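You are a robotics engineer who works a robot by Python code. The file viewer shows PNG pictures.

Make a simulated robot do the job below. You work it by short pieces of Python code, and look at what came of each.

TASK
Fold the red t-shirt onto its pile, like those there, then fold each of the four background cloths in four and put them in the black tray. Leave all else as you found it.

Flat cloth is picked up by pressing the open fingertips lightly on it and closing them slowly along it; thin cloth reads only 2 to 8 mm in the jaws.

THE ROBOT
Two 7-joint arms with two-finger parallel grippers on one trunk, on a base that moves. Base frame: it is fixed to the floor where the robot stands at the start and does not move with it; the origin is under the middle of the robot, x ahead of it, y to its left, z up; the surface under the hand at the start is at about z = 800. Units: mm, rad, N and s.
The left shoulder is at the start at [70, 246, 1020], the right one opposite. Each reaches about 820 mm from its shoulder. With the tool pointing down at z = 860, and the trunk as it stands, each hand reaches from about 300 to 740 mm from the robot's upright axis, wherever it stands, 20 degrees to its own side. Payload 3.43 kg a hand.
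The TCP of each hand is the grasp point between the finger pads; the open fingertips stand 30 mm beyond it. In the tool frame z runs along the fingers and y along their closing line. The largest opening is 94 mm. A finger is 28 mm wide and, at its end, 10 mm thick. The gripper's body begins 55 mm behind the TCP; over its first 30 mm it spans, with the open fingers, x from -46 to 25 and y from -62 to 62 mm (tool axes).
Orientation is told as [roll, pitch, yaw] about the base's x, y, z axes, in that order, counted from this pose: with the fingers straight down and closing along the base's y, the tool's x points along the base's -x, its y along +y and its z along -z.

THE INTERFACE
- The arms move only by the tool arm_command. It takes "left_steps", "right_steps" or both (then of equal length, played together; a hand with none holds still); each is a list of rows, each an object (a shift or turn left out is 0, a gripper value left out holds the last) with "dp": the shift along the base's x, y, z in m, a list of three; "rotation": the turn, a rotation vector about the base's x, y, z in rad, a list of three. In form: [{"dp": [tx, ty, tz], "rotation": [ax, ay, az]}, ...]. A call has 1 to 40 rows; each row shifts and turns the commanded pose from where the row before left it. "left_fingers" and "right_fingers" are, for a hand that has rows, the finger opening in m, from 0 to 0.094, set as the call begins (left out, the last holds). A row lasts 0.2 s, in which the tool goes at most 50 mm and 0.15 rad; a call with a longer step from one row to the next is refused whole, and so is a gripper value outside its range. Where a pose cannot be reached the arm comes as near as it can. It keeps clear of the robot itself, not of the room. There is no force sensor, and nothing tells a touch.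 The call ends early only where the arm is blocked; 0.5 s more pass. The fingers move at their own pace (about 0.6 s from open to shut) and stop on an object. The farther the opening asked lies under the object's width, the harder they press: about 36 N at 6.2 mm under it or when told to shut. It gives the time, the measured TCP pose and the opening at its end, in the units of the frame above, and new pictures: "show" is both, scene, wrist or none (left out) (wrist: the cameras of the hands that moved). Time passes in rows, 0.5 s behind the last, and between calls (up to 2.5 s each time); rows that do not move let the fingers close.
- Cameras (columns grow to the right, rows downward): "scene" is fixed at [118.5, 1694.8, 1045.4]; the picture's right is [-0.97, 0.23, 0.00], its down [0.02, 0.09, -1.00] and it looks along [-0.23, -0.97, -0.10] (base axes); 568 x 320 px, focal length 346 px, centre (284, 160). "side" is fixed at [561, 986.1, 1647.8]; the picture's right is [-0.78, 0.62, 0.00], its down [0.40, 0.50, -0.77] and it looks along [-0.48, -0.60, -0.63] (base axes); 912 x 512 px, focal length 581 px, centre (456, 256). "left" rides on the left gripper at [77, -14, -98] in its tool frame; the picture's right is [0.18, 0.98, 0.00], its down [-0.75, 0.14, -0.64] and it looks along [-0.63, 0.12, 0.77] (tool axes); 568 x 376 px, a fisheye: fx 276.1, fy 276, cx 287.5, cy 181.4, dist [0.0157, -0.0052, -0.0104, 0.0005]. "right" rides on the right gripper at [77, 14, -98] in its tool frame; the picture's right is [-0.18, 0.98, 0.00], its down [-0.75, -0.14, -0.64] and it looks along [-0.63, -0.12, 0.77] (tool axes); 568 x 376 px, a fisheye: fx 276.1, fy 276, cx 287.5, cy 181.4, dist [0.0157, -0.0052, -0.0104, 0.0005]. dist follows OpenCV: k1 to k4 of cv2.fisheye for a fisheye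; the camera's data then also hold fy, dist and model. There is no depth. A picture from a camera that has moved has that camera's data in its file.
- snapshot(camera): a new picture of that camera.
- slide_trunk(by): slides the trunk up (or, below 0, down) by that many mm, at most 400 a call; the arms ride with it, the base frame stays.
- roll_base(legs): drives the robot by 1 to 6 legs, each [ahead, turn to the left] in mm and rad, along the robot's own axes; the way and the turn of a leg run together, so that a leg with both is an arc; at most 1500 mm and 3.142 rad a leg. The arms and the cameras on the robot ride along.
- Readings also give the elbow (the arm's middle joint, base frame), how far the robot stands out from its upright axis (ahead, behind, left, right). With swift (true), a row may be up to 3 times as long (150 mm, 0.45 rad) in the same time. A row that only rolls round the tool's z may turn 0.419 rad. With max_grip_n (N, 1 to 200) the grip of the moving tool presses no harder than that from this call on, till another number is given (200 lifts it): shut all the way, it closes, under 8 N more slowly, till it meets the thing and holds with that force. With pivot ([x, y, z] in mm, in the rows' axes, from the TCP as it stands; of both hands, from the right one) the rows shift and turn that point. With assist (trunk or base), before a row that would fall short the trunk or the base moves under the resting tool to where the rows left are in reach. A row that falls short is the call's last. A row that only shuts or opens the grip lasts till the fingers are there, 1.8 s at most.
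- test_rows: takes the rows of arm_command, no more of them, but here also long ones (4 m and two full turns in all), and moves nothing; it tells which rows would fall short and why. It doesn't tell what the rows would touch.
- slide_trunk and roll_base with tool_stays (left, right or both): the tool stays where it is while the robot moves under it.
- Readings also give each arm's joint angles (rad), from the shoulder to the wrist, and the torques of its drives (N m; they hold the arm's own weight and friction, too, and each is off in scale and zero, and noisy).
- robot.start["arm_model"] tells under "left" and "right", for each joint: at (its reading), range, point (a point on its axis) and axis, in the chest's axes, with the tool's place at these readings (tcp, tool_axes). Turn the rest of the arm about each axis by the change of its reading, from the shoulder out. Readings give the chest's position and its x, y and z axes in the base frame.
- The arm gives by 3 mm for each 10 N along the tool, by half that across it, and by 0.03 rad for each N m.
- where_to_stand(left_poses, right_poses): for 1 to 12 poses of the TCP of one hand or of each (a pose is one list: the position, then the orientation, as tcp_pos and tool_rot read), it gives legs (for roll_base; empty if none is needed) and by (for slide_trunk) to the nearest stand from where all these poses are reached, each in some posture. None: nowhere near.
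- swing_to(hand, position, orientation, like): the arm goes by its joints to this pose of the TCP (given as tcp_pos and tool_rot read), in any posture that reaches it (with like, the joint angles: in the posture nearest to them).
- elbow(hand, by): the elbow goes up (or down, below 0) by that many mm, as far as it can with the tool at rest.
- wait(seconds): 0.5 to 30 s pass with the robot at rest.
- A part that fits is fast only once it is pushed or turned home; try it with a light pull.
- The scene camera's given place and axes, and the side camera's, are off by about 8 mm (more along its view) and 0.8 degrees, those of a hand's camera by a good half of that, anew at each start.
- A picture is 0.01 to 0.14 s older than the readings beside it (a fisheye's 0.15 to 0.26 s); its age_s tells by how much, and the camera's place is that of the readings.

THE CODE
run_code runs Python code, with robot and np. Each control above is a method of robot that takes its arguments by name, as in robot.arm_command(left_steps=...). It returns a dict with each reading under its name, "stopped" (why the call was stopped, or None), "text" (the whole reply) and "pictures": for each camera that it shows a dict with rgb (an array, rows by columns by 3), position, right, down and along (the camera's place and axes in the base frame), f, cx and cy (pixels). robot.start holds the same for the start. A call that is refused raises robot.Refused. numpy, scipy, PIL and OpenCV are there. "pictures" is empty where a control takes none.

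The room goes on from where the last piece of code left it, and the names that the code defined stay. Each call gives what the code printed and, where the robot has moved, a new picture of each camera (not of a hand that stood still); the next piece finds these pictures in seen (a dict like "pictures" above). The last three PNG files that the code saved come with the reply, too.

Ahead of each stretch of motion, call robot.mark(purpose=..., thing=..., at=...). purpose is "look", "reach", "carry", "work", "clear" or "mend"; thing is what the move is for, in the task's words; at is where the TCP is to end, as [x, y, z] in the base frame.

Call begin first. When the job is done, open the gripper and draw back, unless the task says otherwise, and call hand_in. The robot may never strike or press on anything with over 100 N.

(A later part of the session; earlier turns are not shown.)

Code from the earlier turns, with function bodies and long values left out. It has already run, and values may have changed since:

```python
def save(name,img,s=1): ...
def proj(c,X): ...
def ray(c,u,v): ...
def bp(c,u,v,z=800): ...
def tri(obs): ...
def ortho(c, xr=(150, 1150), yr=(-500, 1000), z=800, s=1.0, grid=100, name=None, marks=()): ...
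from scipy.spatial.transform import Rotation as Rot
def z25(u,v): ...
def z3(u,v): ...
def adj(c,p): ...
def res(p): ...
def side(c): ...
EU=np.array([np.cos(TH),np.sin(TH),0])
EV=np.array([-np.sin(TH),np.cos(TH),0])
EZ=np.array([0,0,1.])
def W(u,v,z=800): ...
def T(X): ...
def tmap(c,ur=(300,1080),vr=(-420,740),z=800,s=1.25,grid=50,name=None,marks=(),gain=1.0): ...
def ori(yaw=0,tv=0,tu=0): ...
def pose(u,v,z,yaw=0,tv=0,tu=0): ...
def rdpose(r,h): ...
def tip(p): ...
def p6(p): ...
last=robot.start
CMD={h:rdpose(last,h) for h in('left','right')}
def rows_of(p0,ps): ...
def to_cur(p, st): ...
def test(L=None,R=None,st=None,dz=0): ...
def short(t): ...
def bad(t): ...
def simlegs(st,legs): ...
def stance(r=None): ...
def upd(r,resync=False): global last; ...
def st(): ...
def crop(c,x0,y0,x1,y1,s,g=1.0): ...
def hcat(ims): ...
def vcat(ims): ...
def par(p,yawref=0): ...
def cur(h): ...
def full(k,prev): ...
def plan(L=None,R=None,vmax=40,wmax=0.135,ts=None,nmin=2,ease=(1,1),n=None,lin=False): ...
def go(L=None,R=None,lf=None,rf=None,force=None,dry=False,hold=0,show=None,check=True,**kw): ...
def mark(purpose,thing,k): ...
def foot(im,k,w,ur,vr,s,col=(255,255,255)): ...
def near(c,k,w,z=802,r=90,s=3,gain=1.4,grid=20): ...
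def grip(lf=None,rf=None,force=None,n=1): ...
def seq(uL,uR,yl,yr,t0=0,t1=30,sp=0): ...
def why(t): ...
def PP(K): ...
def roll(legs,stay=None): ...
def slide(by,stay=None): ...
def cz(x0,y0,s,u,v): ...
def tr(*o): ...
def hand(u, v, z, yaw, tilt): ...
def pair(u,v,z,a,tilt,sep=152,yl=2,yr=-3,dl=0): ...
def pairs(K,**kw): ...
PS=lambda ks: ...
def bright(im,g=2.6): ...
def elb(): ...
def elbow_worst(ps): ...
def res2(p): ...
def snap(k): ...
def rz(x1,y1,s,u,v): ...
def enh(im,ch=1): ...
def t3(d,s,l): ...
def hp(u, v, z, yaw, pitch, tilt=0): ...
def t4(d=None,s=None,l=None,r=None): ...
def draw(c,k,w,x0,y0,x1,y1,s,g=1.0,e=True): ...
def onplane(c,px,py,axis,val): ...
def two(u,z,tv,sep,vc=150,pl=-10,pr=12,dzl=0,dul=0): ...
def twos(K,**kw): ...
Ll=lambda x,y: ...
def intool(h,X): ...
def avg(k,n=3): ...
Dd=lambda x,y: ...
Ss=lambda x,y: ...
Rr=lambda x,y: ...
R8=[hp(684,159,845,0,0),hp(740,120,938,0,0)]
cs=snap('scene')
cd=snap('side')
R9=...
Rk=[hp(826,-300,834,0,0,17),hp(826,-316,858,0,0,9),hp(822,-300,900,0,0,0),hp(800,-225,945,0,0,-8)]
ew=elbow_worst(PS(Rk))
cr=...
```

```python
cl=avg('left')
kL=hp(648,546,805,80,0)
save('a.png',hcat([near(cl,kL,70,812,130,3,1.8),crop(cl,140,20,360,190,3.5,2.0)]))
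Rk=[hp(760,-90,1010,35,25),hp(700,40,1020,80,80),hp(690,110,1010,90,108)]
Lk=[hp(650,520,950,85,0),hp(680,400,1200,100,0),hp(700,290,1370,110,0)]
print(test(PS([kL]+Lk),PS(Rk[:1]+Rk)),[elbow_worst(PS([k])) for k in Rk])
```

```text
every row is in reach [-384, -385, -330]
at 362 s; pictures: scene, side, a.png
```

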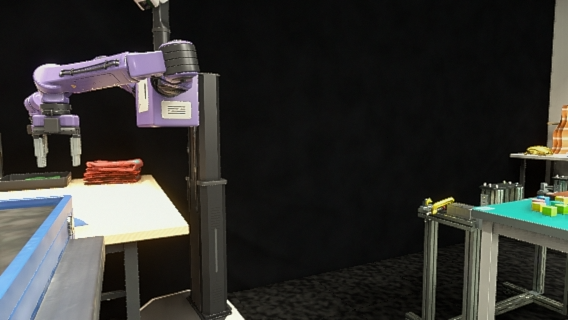

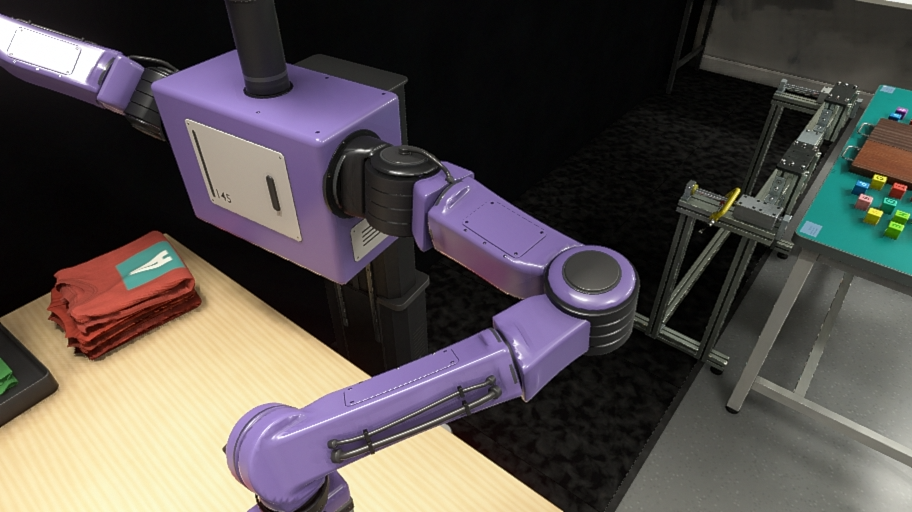

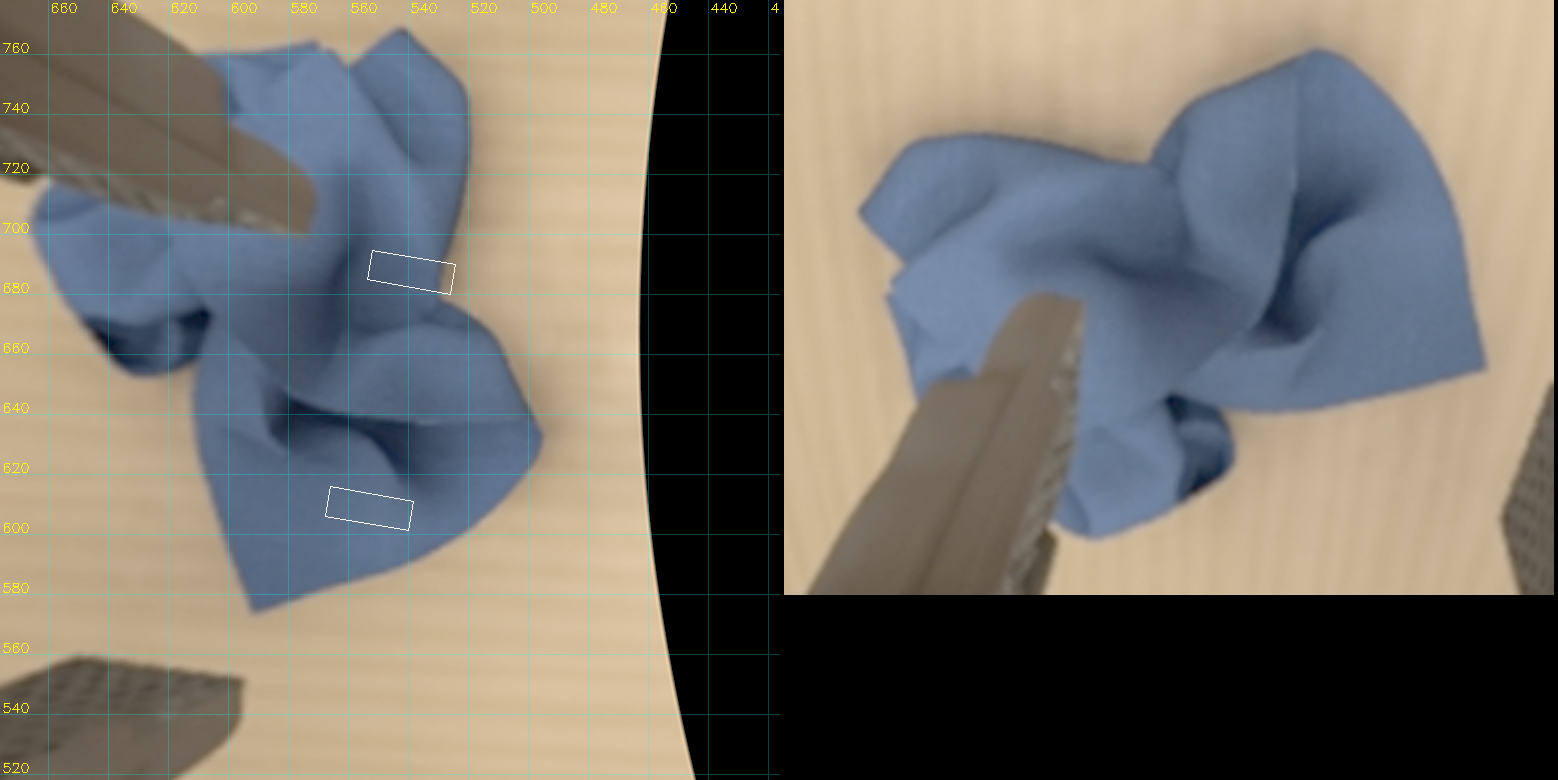

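```python
kL=hp(647,534,805,87,0)
Rk=[hp(800,-60,980,25,5),hp(760,100,1000,65,40),hp(700,175,1010,90,95)]
t=test(PS([kL]*3),PS(Rk)); pl=plan([hp(645,533,860,86,0),kL],Rk); ew=elbow_worst(pl['right'][0]); print(t,ew)
if 'fall short' not in t and ew>-372:
    mark('reach','blue background cloth',kL)
    go([hp(645,533,860,86,0),kL],Rk,lf=60,rf=44,vmax=42)
    grip(0,None,20,n=2); st(); elb()
    cl=snap('left'); save('a.png',crop(cl,140,20,440,220,3,2.0))
```

```text
every row is in reach -355
left tip [645.7 533.1 807.9] cmd [647. 534. 805.] rot err 0.002 grip 12.8 q [ 1.4   1.26  1.17  1.87  0.99  1.24 -1.4 ]
right tip [ 698.8  176.2 1011.5] cmd [ 700.  175. 1010.] rot err 0.003 grip 43.9 q [ 0.46  0.9   2.15  1.91 -0.16 -0.73 -1.74]
stance [271.5  131.25   0.12] chest z 1227.6 stopped None t 369.9
elbows [ 386.  663. 1193.] [ 497. -303. 1055.]
at 370 s; pictures: scene, right, left, side, a.png
```

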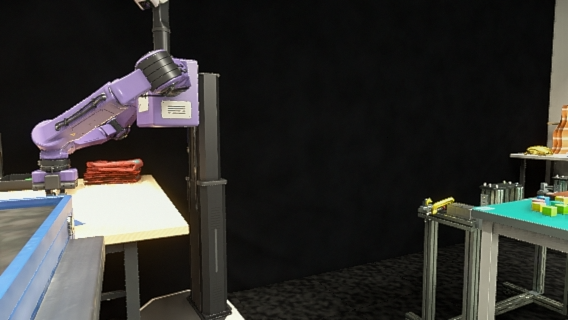

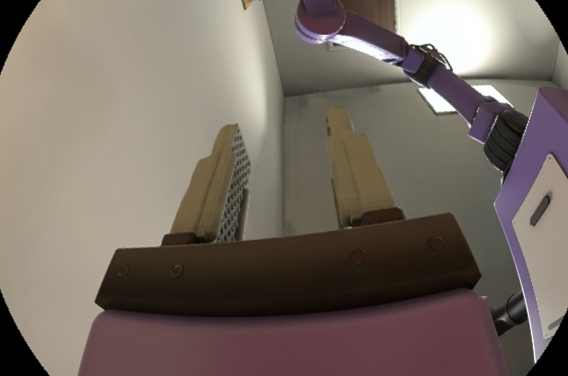

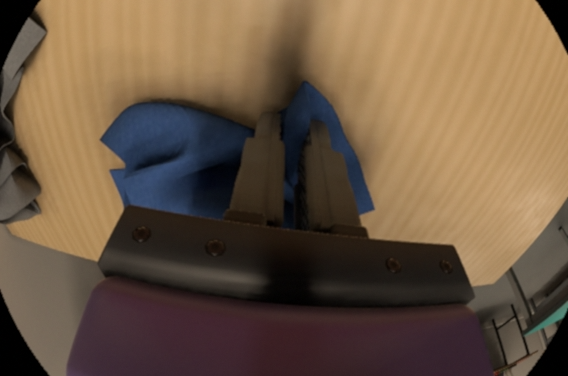

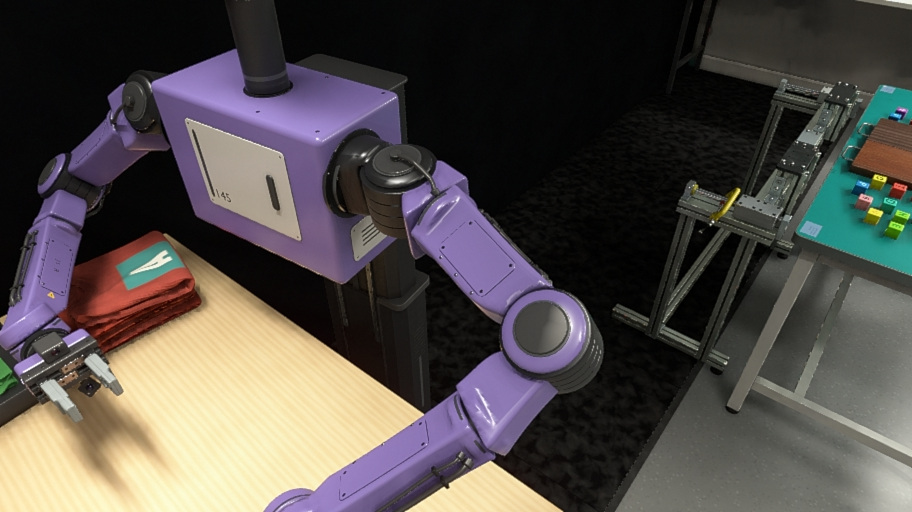

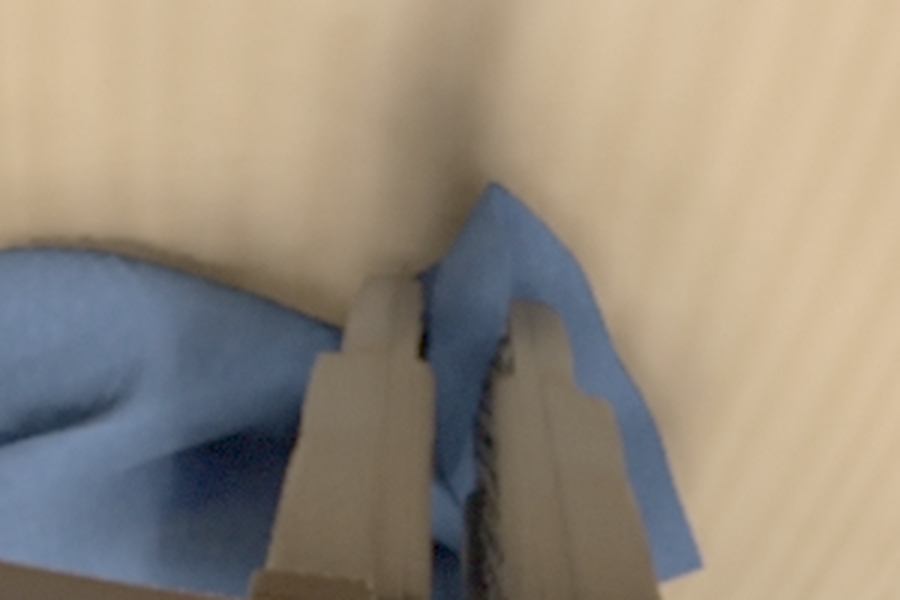

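```python
grip(0,None,40,n=2); print(last['left_grip_width'])
Lk=[hp(648,530,930,87,0),hp(665,450,1200,90,0),hp(685,330,1385,90,0)]
t=test(PS(Lk)); print(t)
if 'fall short' not in t and last['left_grip_width']>1.3:
    mark('carry','blue background cloth',Lk[-1])
    go(Lk,None,vmax=42,hold=5); st(); elb()
    cs=snap('scene'); cd=snap('side'); cl=snap('left'); cr=snap('right')
    save('a.png',hcat([crop(cd,0,200,260,512,3,1.4),crop(cs,10,10,100,160,6,1.4)]))
    save('b.png',hcat([crop(cr,100,0,450,260,2,1.6),crop(cl,0,0,568,260,2,1.8)]))
```

```text
11.6
every row is in reach
left tip [ 686.7  330.6 1388.6] cmd [ 685.  330. 1385.] rot err 0.002 grip 11.1 q [ 2.56  0.48  1.28  1.27  1.25  2.66 -1.96]
right tip [ 698.9  176.2 1011.5] cmd [ 700.  175. 1010.] rot err 0.003 grip 43.9 q [ 0.46  0.9   2.15  1.91 -0.16 -0.73 -1.74]
stance [271.5  131.25   0.12] chest z 1228.1 stopped None t 375.7
elbows [ 452.  511. 1445.] [ 497. -303. 1055.]
at 376 s; pictures: scene, left, side, a.png, b.png
```

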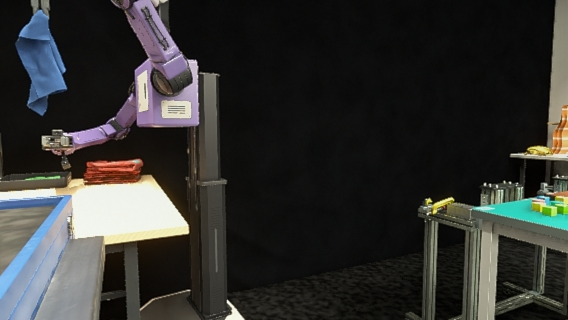

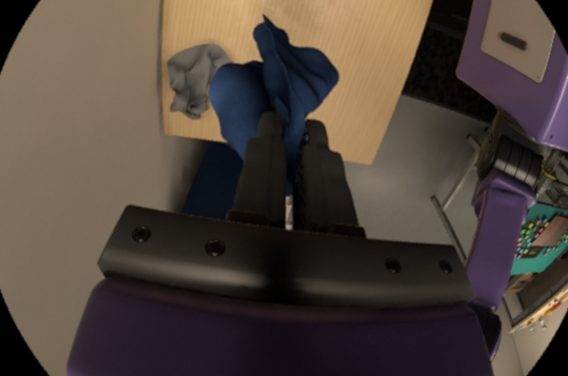

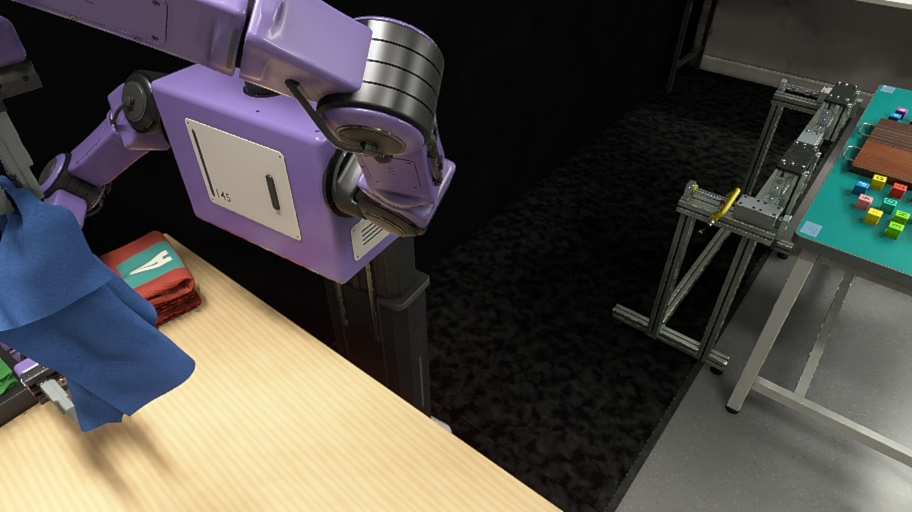

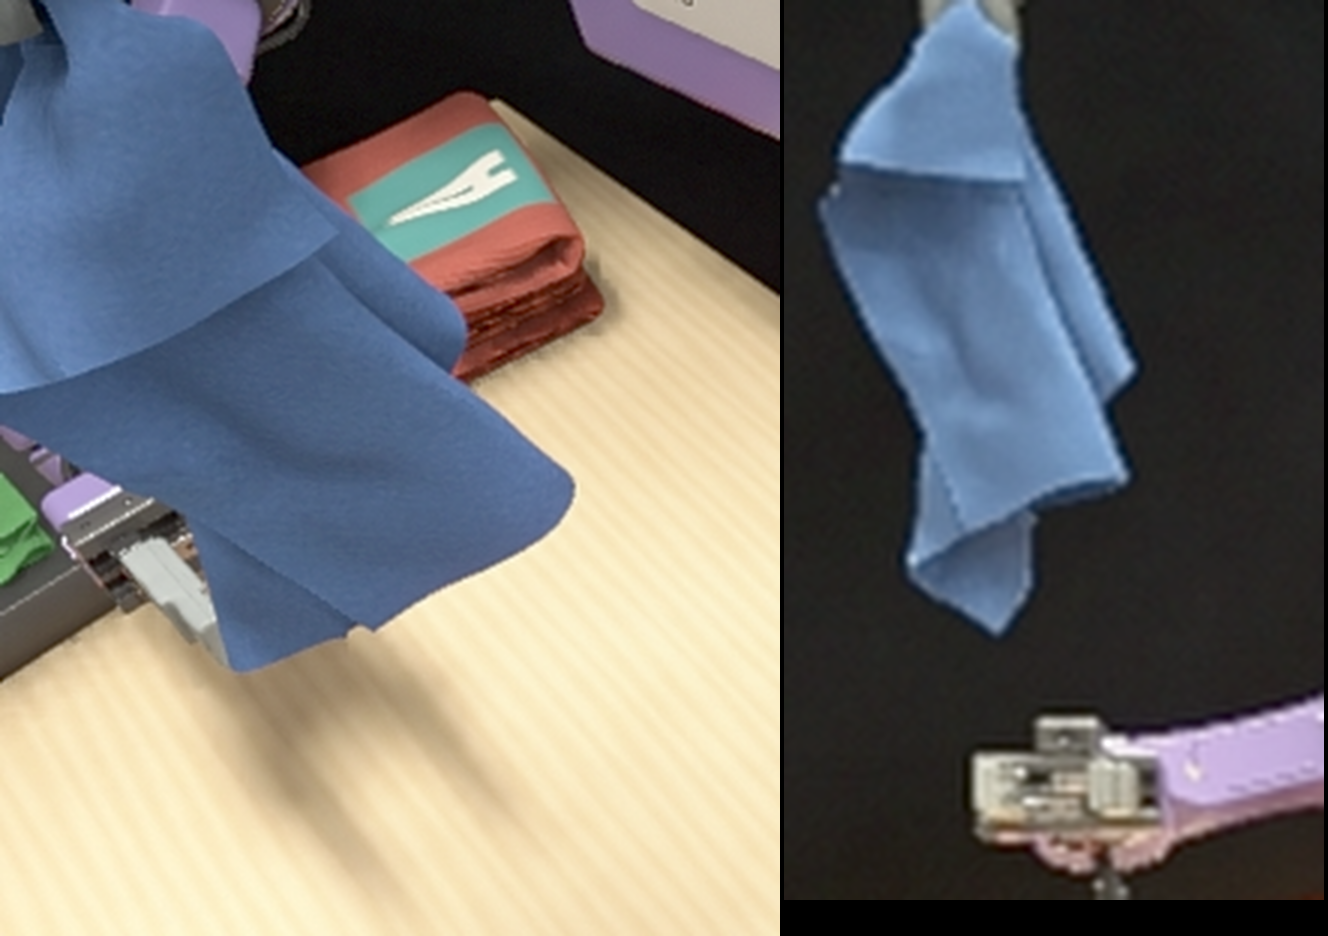

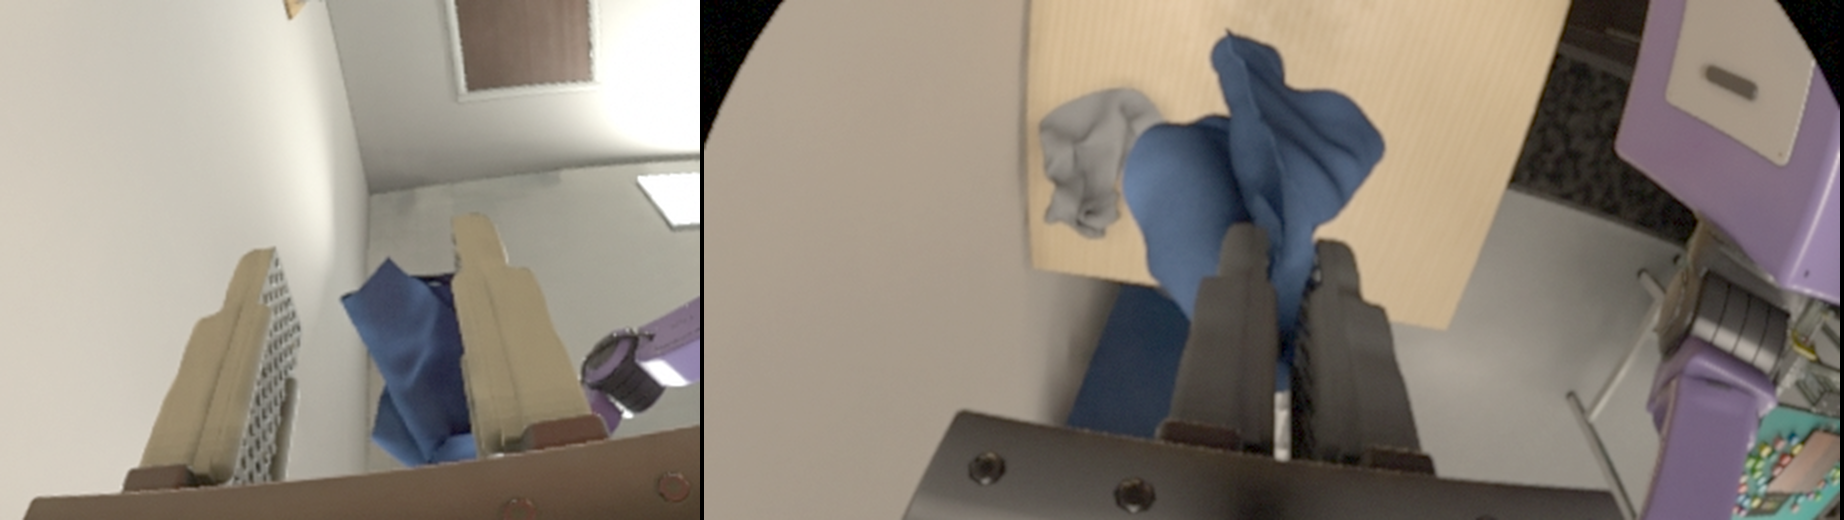

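```python
cs=snap('scene'); cd=snap('side'); cr=snap('right'); cl=snap('left')
save('a.png',hcat([crop(cd,50,330,210,440,5,1.6),crop(cs,20,60,75,125,11,1.5)]))
save('b.png',crop(cr,260,110,370,245,7,1.8))
```

```text
at 379 s; pictures: a.png, b.png
```

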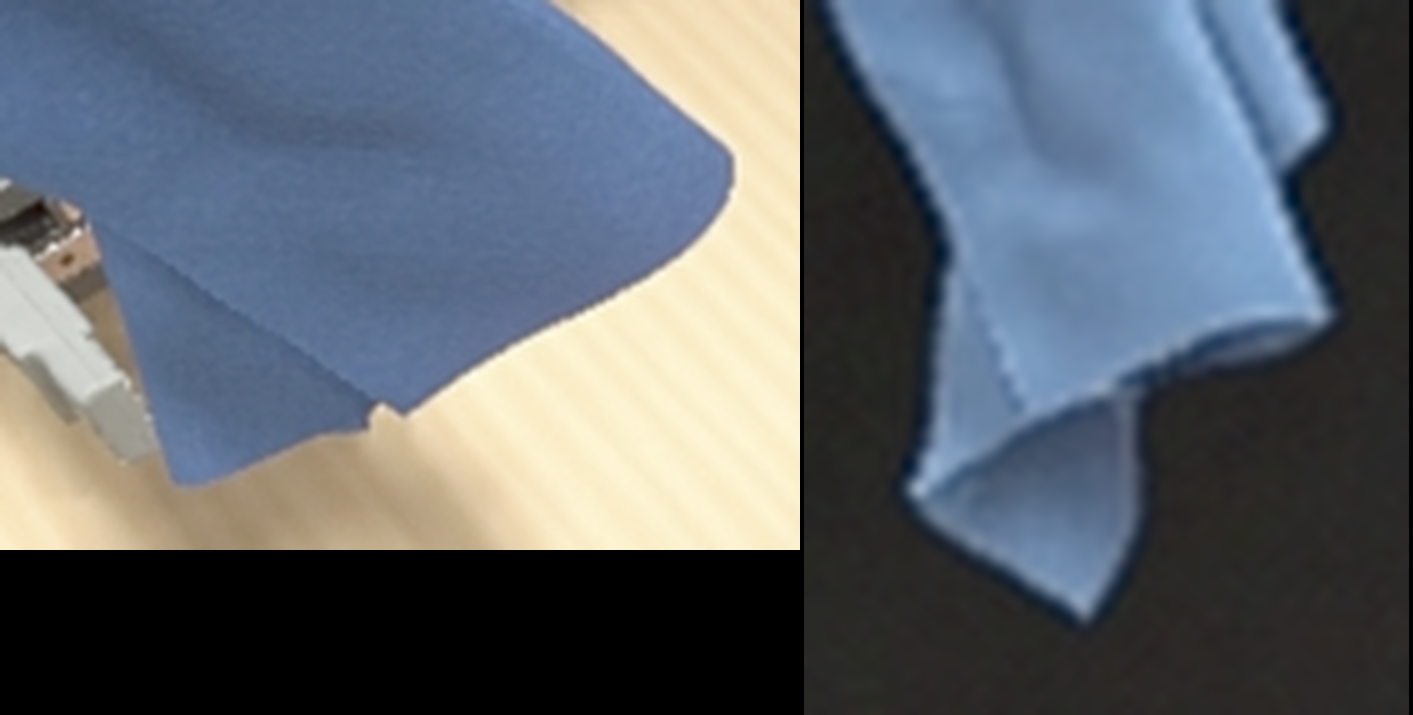

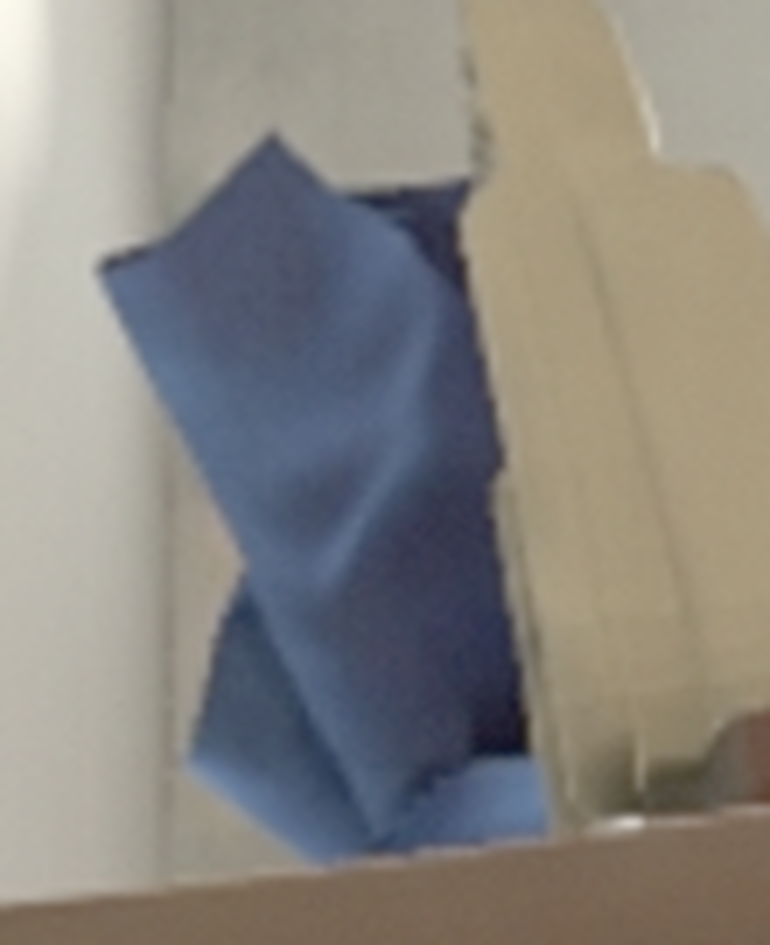

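```python
Dd=lambda x,y:(cd,cz(50,330,5,x,y)); Ss=lambda x,y:(cs,cz(20,60,11,x-804,y)); Rr=lambda x,y:(cr,cz(260,110,7,x,y))
print('low',tr(Dd(370,428),Ss(1087,622),Rr(272,130)))
print('fold',tr(Dd(178,486),Ss(908,490),Rr(100,266)))
print('edge',tr(Ss(1140,520),Rr(340,195)),tr(Ss(1140,420),Rr(412,240)))
print('corner2',tr(Dd(403,415),Ss(1025,420)))
print('fold2',tr(Dd(733,170),Ss(1335,318)))
```

```text
low (array([ 696.3,  303.4, 1089.2]), array([1.9, 1.5, 3. ]))
fold (array([ 732.2,  320.6, 1124. ]), array([1.3, 0.7, 1.7]))
edge (array([ 684.8,  316.4, 1116.3]), array([6.2, 6.2])) (array([ 676.9,  338.3, 1143.6]), array([2.8, 2.8]))
corner2 (array([ 696.6,  358.9, 1141.7]), array([0.8, 0.8]))
fold2 (array([ 623.6,  380.6, 1169.3]), array([2.1, 2.1]))
at 379 s; pictures: none, as the robot has not moved
```

```python
def TV(a): return a[0]*EU+a[1]*EV+a[2]*EZ
def nrm(a): a=np.array(a,float); return a/np.linalg.norm(a)
def frame(tp,z,x,yawref):
    z=nrm(TV(z)); x=TV(x); x=nrm(x-z*(x@z)); R=Rot.from_matrix(np.stack([x,np.cross(z,x),z],1))
    return tuple(par((W(*tp)-30*z,R),yawref))
zd=nrm([0.74,0.38,0.55]); xd=[0.62,-0.26,-0.73]
tp=np.array([711,313,1108.])
kR=frame(tp,zd,xd,90); kP=frame(tp-60*zd,zd,xd,90)
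print(np.round(kR,1))
Rk=[kP,kR]
Rn=[hp(690,240,1160,60,75),hp(670,175,1215,80,0)]
pl=plan(None,Rk); print(test(None,PS(Rk+Rn))[:400], elbow_worst(pl['right'][0]))
print(robot.test_rows(right_steps=pl['right'][1])['text'][:300])
save('a.png',hcat([draw(cd,kR,44,50,330,210,440,5,1.6,False),draw(cs,kR,44,20,60,75,135,11,1.5,False)]))
```

```text
[ 711.   313.  1108.   168.3  -47.9  145.4]
right hand would fall short: row 1, 2, 3, 4 (row 1: the arm would meet the robot's body; short by 41.0 mm and 0.401 rad; another posture of the arm reaches the last pose; with assist the robot looks for a place from which the rows are in reach) -313
right hand would fall short: row 11, 12, 13, 14, 15, 16, 17, 19 (row 11: joint 3, 7 at its end (1 is at the shoulder); short by 4.0 mm and 0.07 rad; another posture of the arm reaches the last pose; with assist the robot looks for a place from which the rows are in reach)
at 379 s; pictures: scene, side, a.png
```

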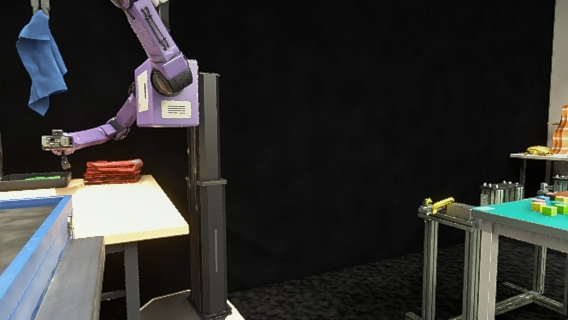

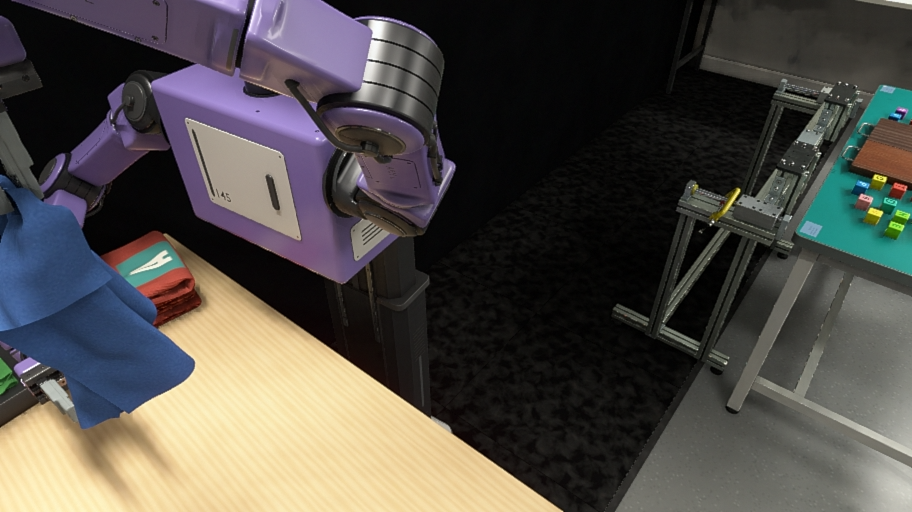

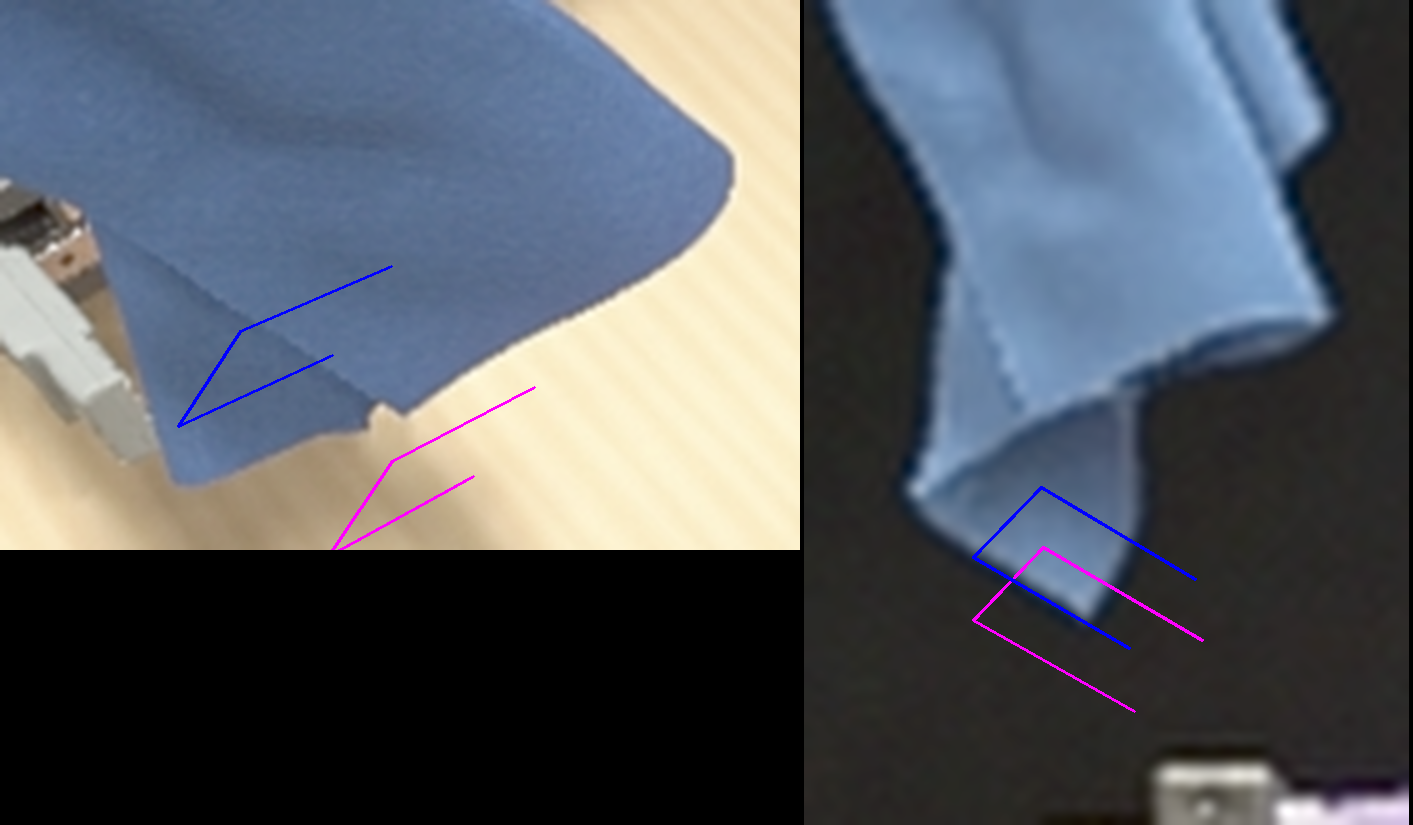

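```python
def tplan(L=None,R=None,**kw):
    pl=plan(L,R,**kw); N=len(next(iter(pl.values()))[1])
    sub=list(range(N)) if N<=40 else sorted(set(np.linspace(0,N-1,40).round().astype(int)))
    t=robot.test_rows(**{h+'_steps':rows_of(CMD[h],[pl[h][0][i] for i in sub]) for h in pl})['text']
    return t[:330],(elbow_worst(pl['right'][0]) if 'right' in pl else None)
for yaw in(70,80,90,100):
  for pitch in(115,125):
    kR=hp(700,305,1070,yaw,pitch); z=pose(*kR)[1].apply([0,0,1]); zt=T(z)
    kP=hp(*(np.array([700,305,1070])-60*zt),yaw,pitch)
    print(yaw,pitch,tplan(None,[kP,kR]))
print(tplan([hp(675,300,1350,175,0)]))
```

```text
70 115 ('every row is in reach', -312)
70 125 ('every row is in reach', -310)
80 115 ('every row is in reach', -308)
80 125 ('every row is in reach', -308)
90 115 ('every row is in reach', -304)
90 125 ('every row is in reach', -306)
100 115 ('every row is in reach', -301)
100 125 ('every row is in reach', -305)
('every row is in reach', None)
at 379 s; pictures: scene, side
```

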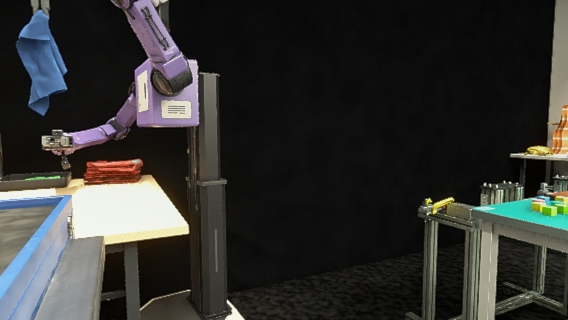

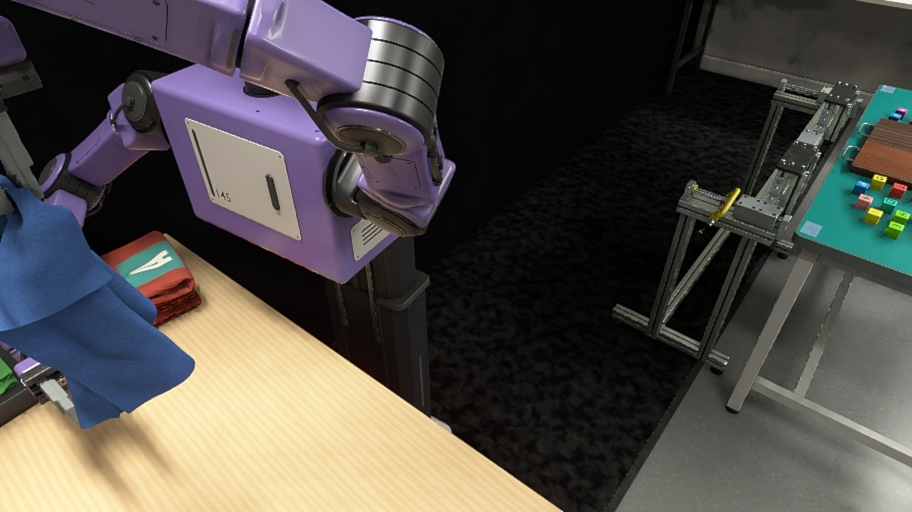

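```python
kP=hp(702,245,1018,86,122)
mark('reach','blue background cloth',hp(698,328,1070,86,122))
go([hp(675,300,1350,175,0)],[kP],vmax=30,wmax=0.11,hold=6); st(); elb()
cs=snap('scene'); cd=snap('side'); cr=snap('right'); cl=snap('left')
save('a.png',hcat([crop(cd,20,300,220,480,4,1.6),crop(cs,20,60,80,160,8,1.5)]))
save('b.png',hcat([crop(cr,200,40,400,245,4,1.8),crop(cl,0,0,568,260,1.5,1.8)]))
```

```text
left tip [ 675.6  299.1 1353.3] cmd [ 675.  300. 1350.] rot err 0.002 grip 7.9 q [ 2.44  0.52  1.44  1.44  1.27  2.56 -0.23]
right tip [ 702.2  247.6 1021.4] cmd [ 702.  245. 1018.] rot err 0.005 grip 43.9 q [ 0.29  0.43  2.26  1.58  0.11 -1.02 -2.08]
stance [271.5  131.25   0.12] chest z 1227.3 stopped None t 383.6
elbows [ 470.  519. 1425.] [ 476. -190.  966.]
at 384 s; pictures: scene, right, left, side, a.png, b.png
```

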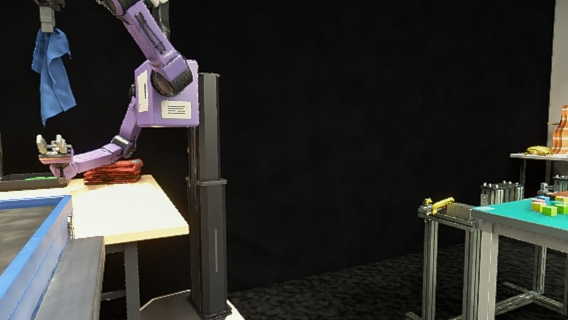

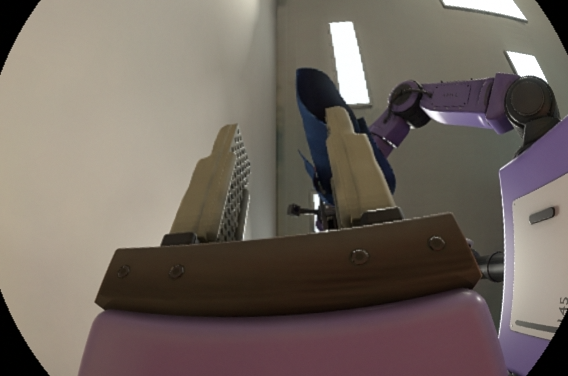

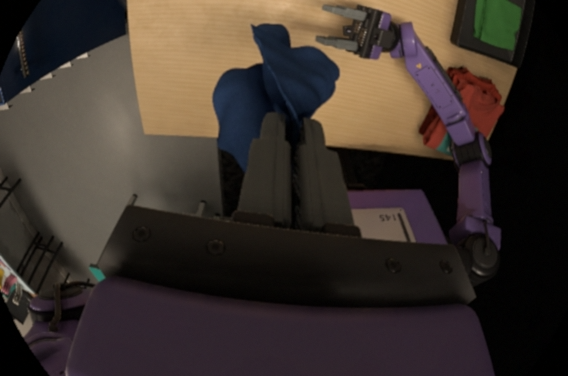

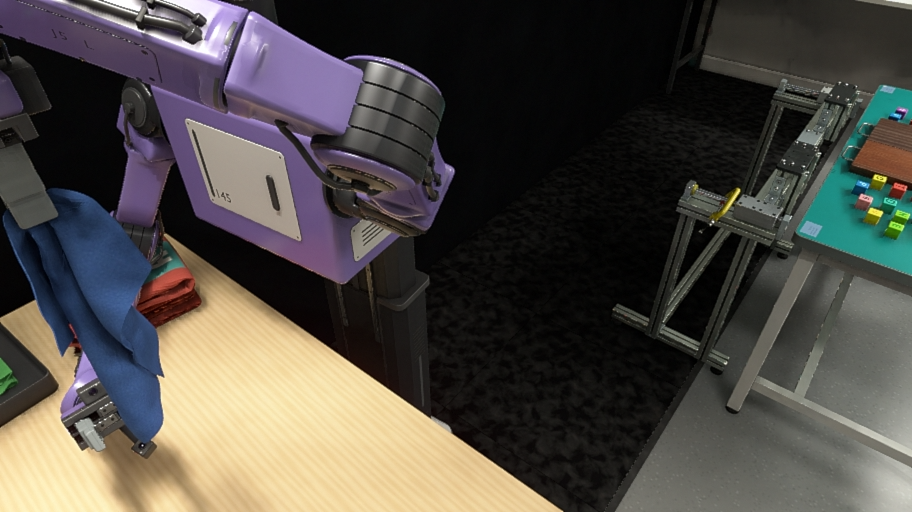

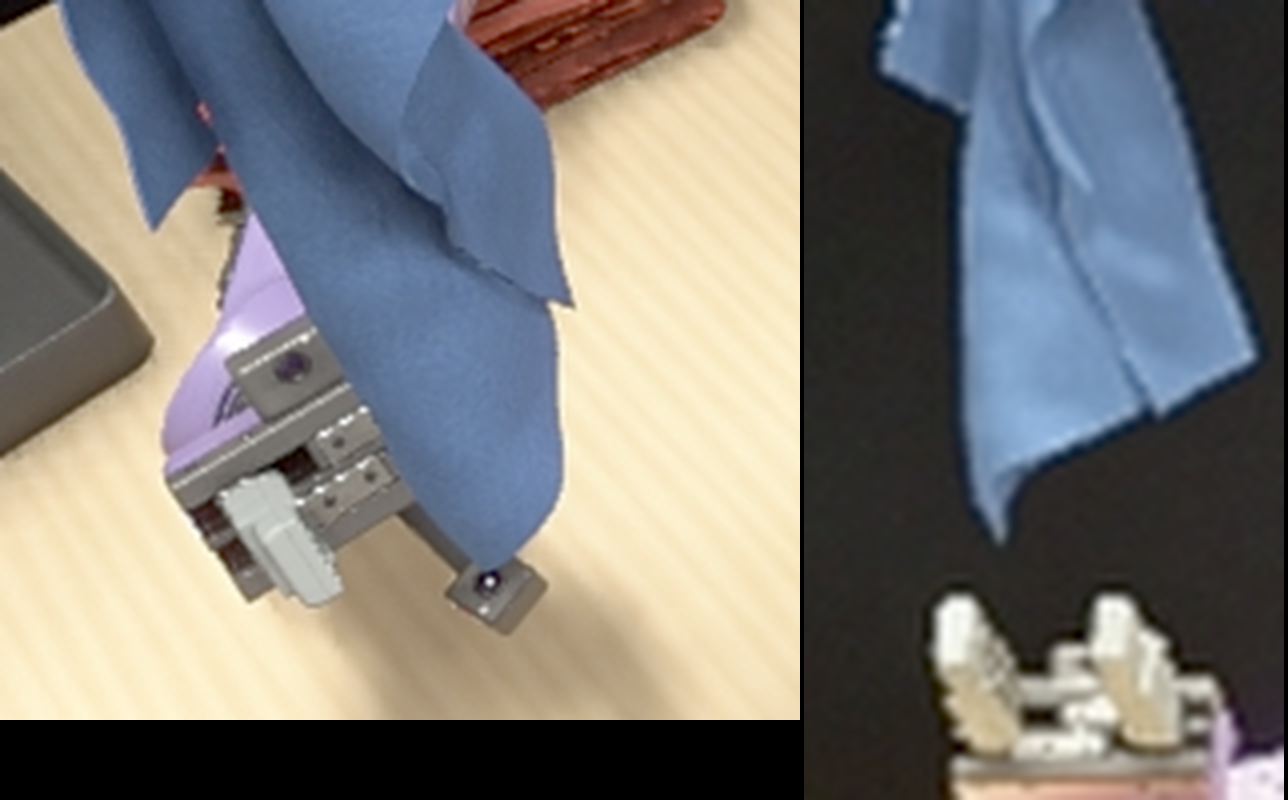

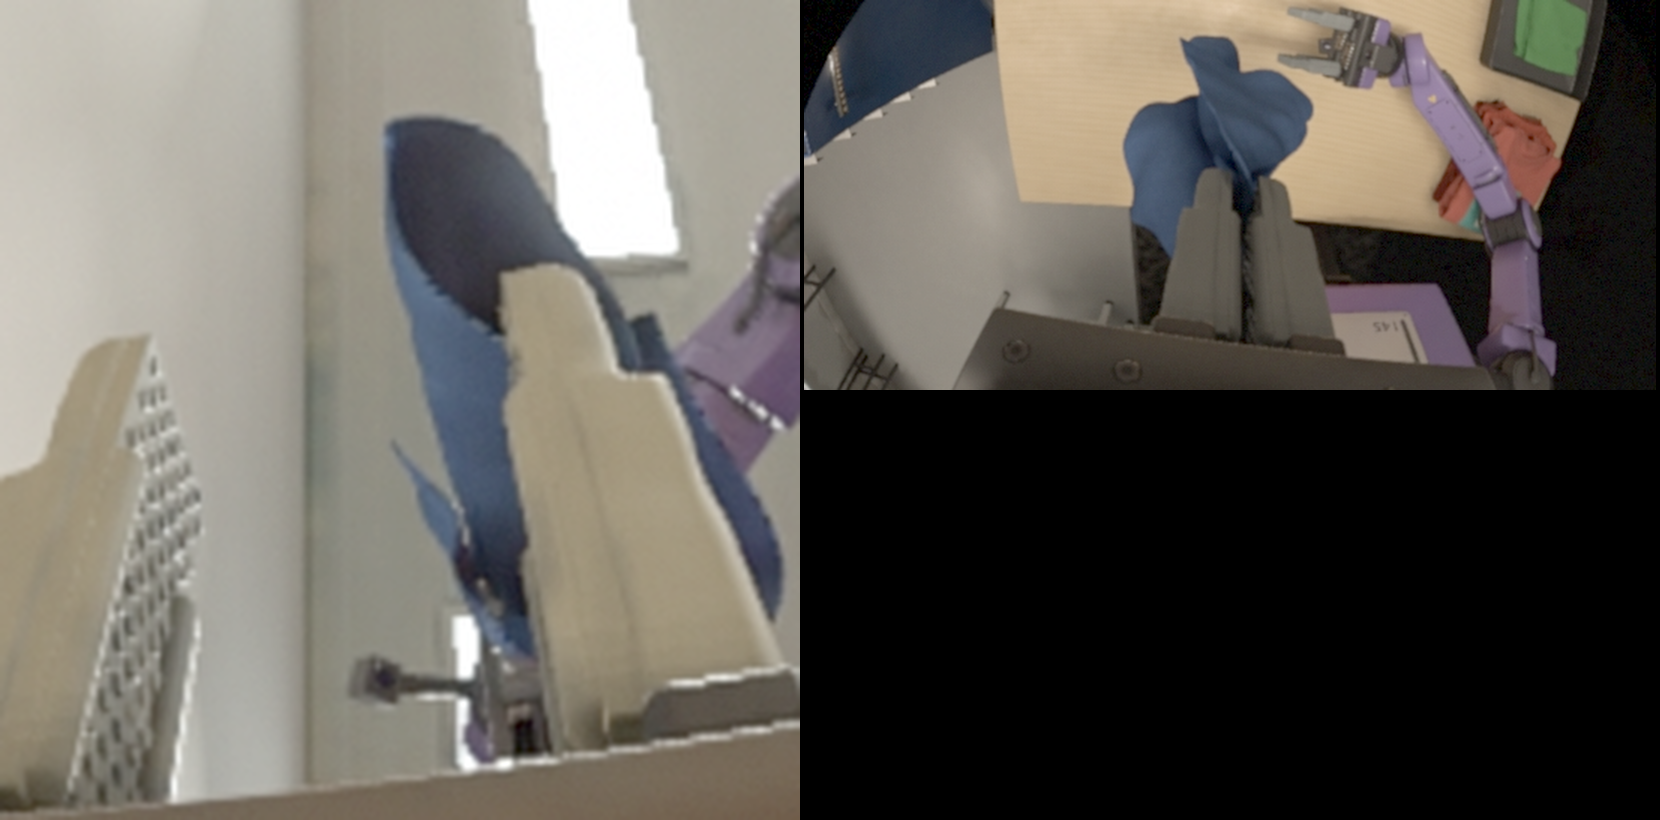

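```python
cs=snap('scene'); cd=snap('side'); cr=snap('right'); cl=snap('left')
save('a.png',hcat([crop(cd,20,300,220,480,4,1.6),crop(cs,20,60,80,160,8,1.5)]))
save('b.png',hcat([crop(cr,200,40,400,245,4,1.8),crop(cs,70,130,160,195,8,1.3)]))
for c,n in((cs,'scene'),(cd,'side'),(cr,'right')): print(n,proj(c,W(703,309,1054)).round(1))
```

```text
scene [ 42.6 127.3]
side [130.  439.6]
right [291.5  85.6]
at 385 s; pictures: a.png, b.png
```

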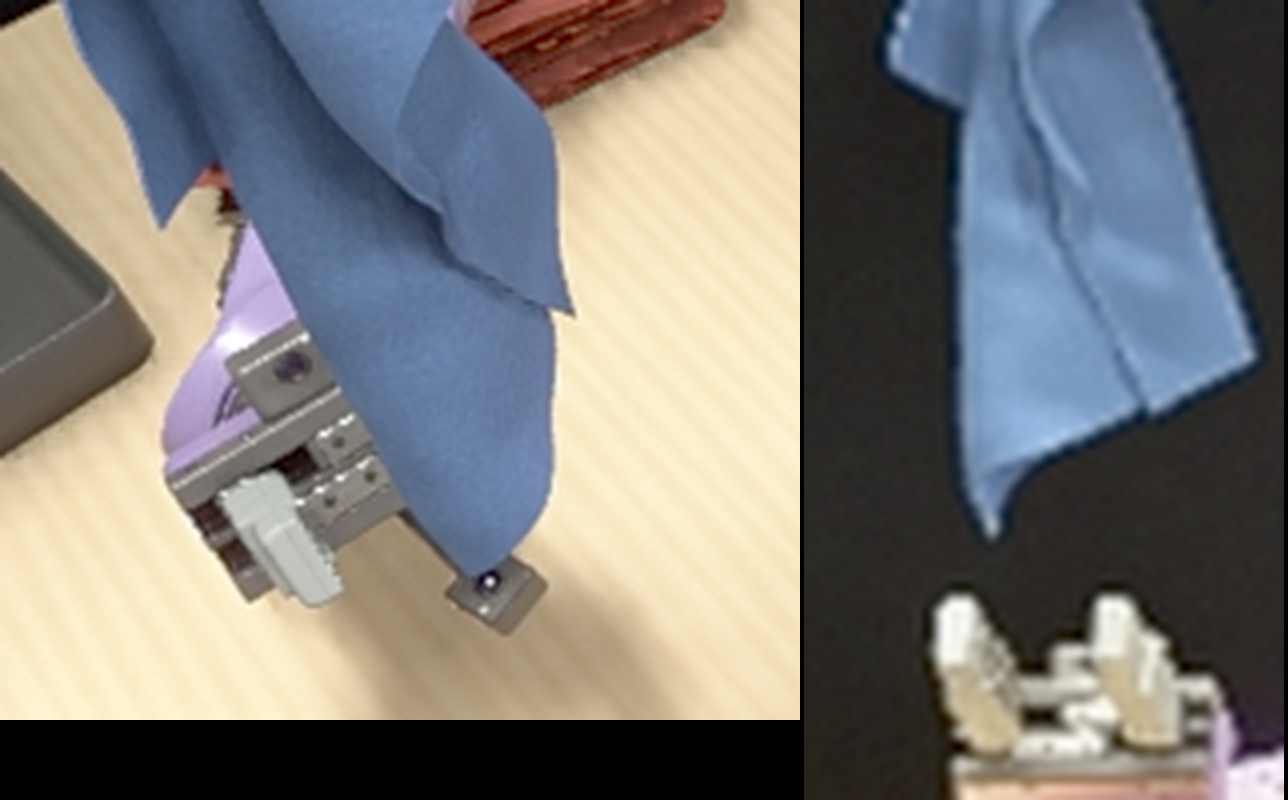

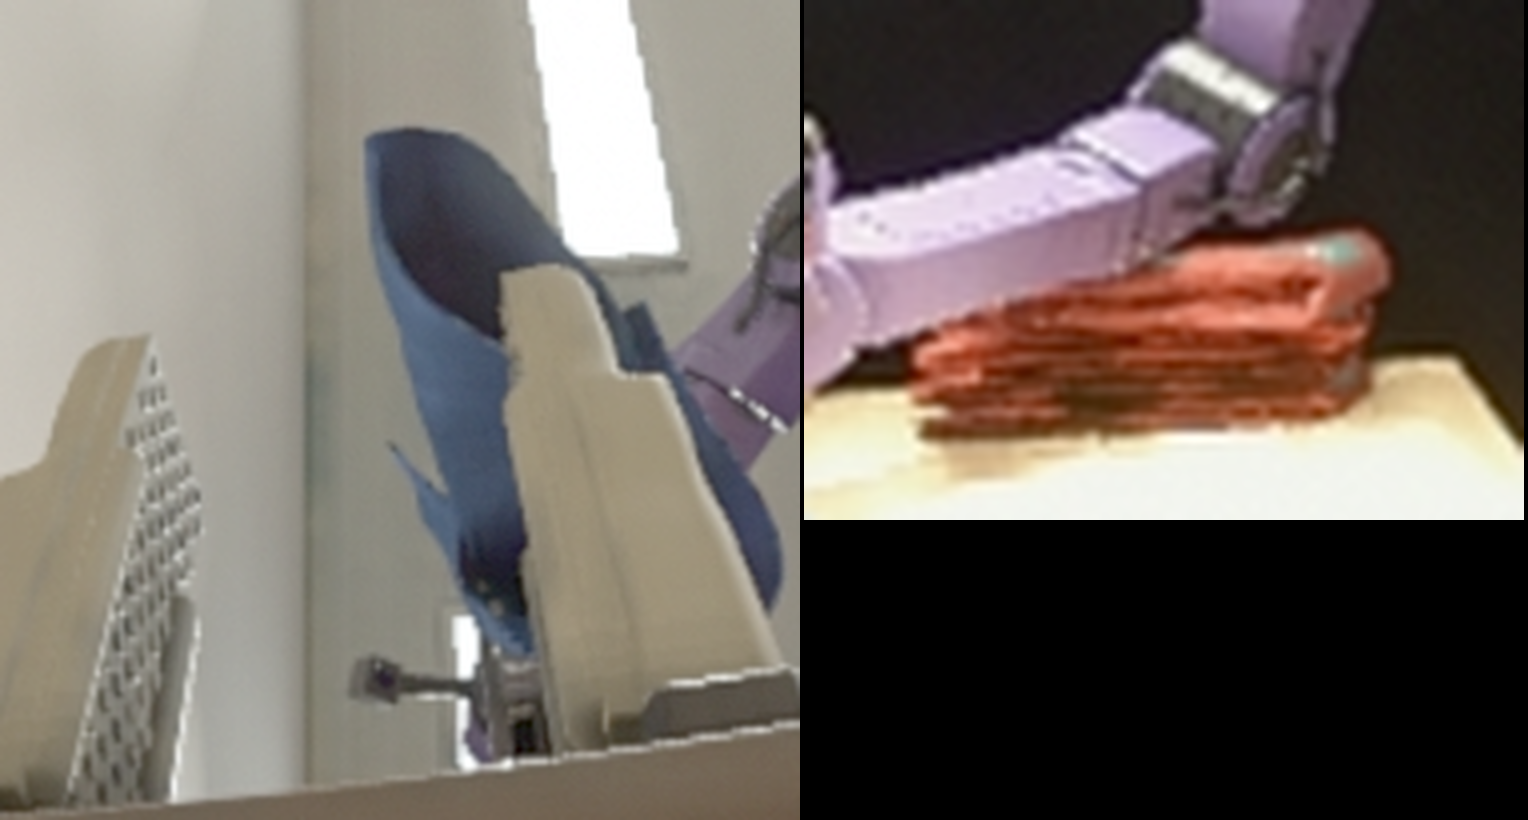

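```python
Dd=lambda x,y:(cd,cz(20,300,4,x,y)); Ss=lambda x,y:(cs,cz(20,60,8,x-804,y)); Rr=lambda x,y:(cr,cz(200,40,4,x,y))
print('low',tr(Ss(992,540),Rr(368,150)),tr(Dd(478,576),Ss(992,540)),tr(Dd(478,576),Rr(368,150)))
print('foldB',tr(Dd(478,576),Ss(975,470)),tr(Dd(478,576),Rr(410,130)),tr(Dd(478,576),Ss(975,470),Rr(410,130)))
print('edgeA',tr(Ss(965,490),Rr(385,240)))
for z in(1075,1090,1110,1130): print(z,onplane(cr,*Rr(385,240)[1],2,z),onplane(cr,*Rr(440,305)[1],2,z),onplane(cr,*Rr(495,335)[1],2,z))
```

```text
low (array([ 701.5,  317.3, 1054.3]), array([1.2, 1.2])) (array([ 699.4,  322.7, 1054.6]), array([0.1, 0.1])) (array([688. , 222.1, 940.3]), array([1.1, 1.1]))
foldB (array([ 700.9,  345.3, 1080.6]), array([1.2, 1.2])) (array([687.4, 229.3, 947.9]), array([0.9, 0.9])) (array([ 699.3,  345.1, 1080.8]), array([2.8, 0.5, 3.2]))
edgeA (array([ 705.7,  311.1, 1074.7]), array([3.4, 3.4]))
1075 [ 702.4  310.3 1075. ] [ 692.1  293.3 1075. ] [ 681.8  285.4 1075. ]
1090 [ 703.9  320.8 1090. ] [ 692.8  302.5 1090. ] [ 681.7  294.  1090. ]
1110 [ 706.   334.9 1110. ] [ 693.8  314.7 1110. ] [ 681.6  305.4 1110. ]
1130 [ 708.1  348.9 1130. ] [ 694.8  327.  1130. ] [ 681.5  316.8 1130. ]
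at 385 s; pictures: none, as the robot has not moved
```

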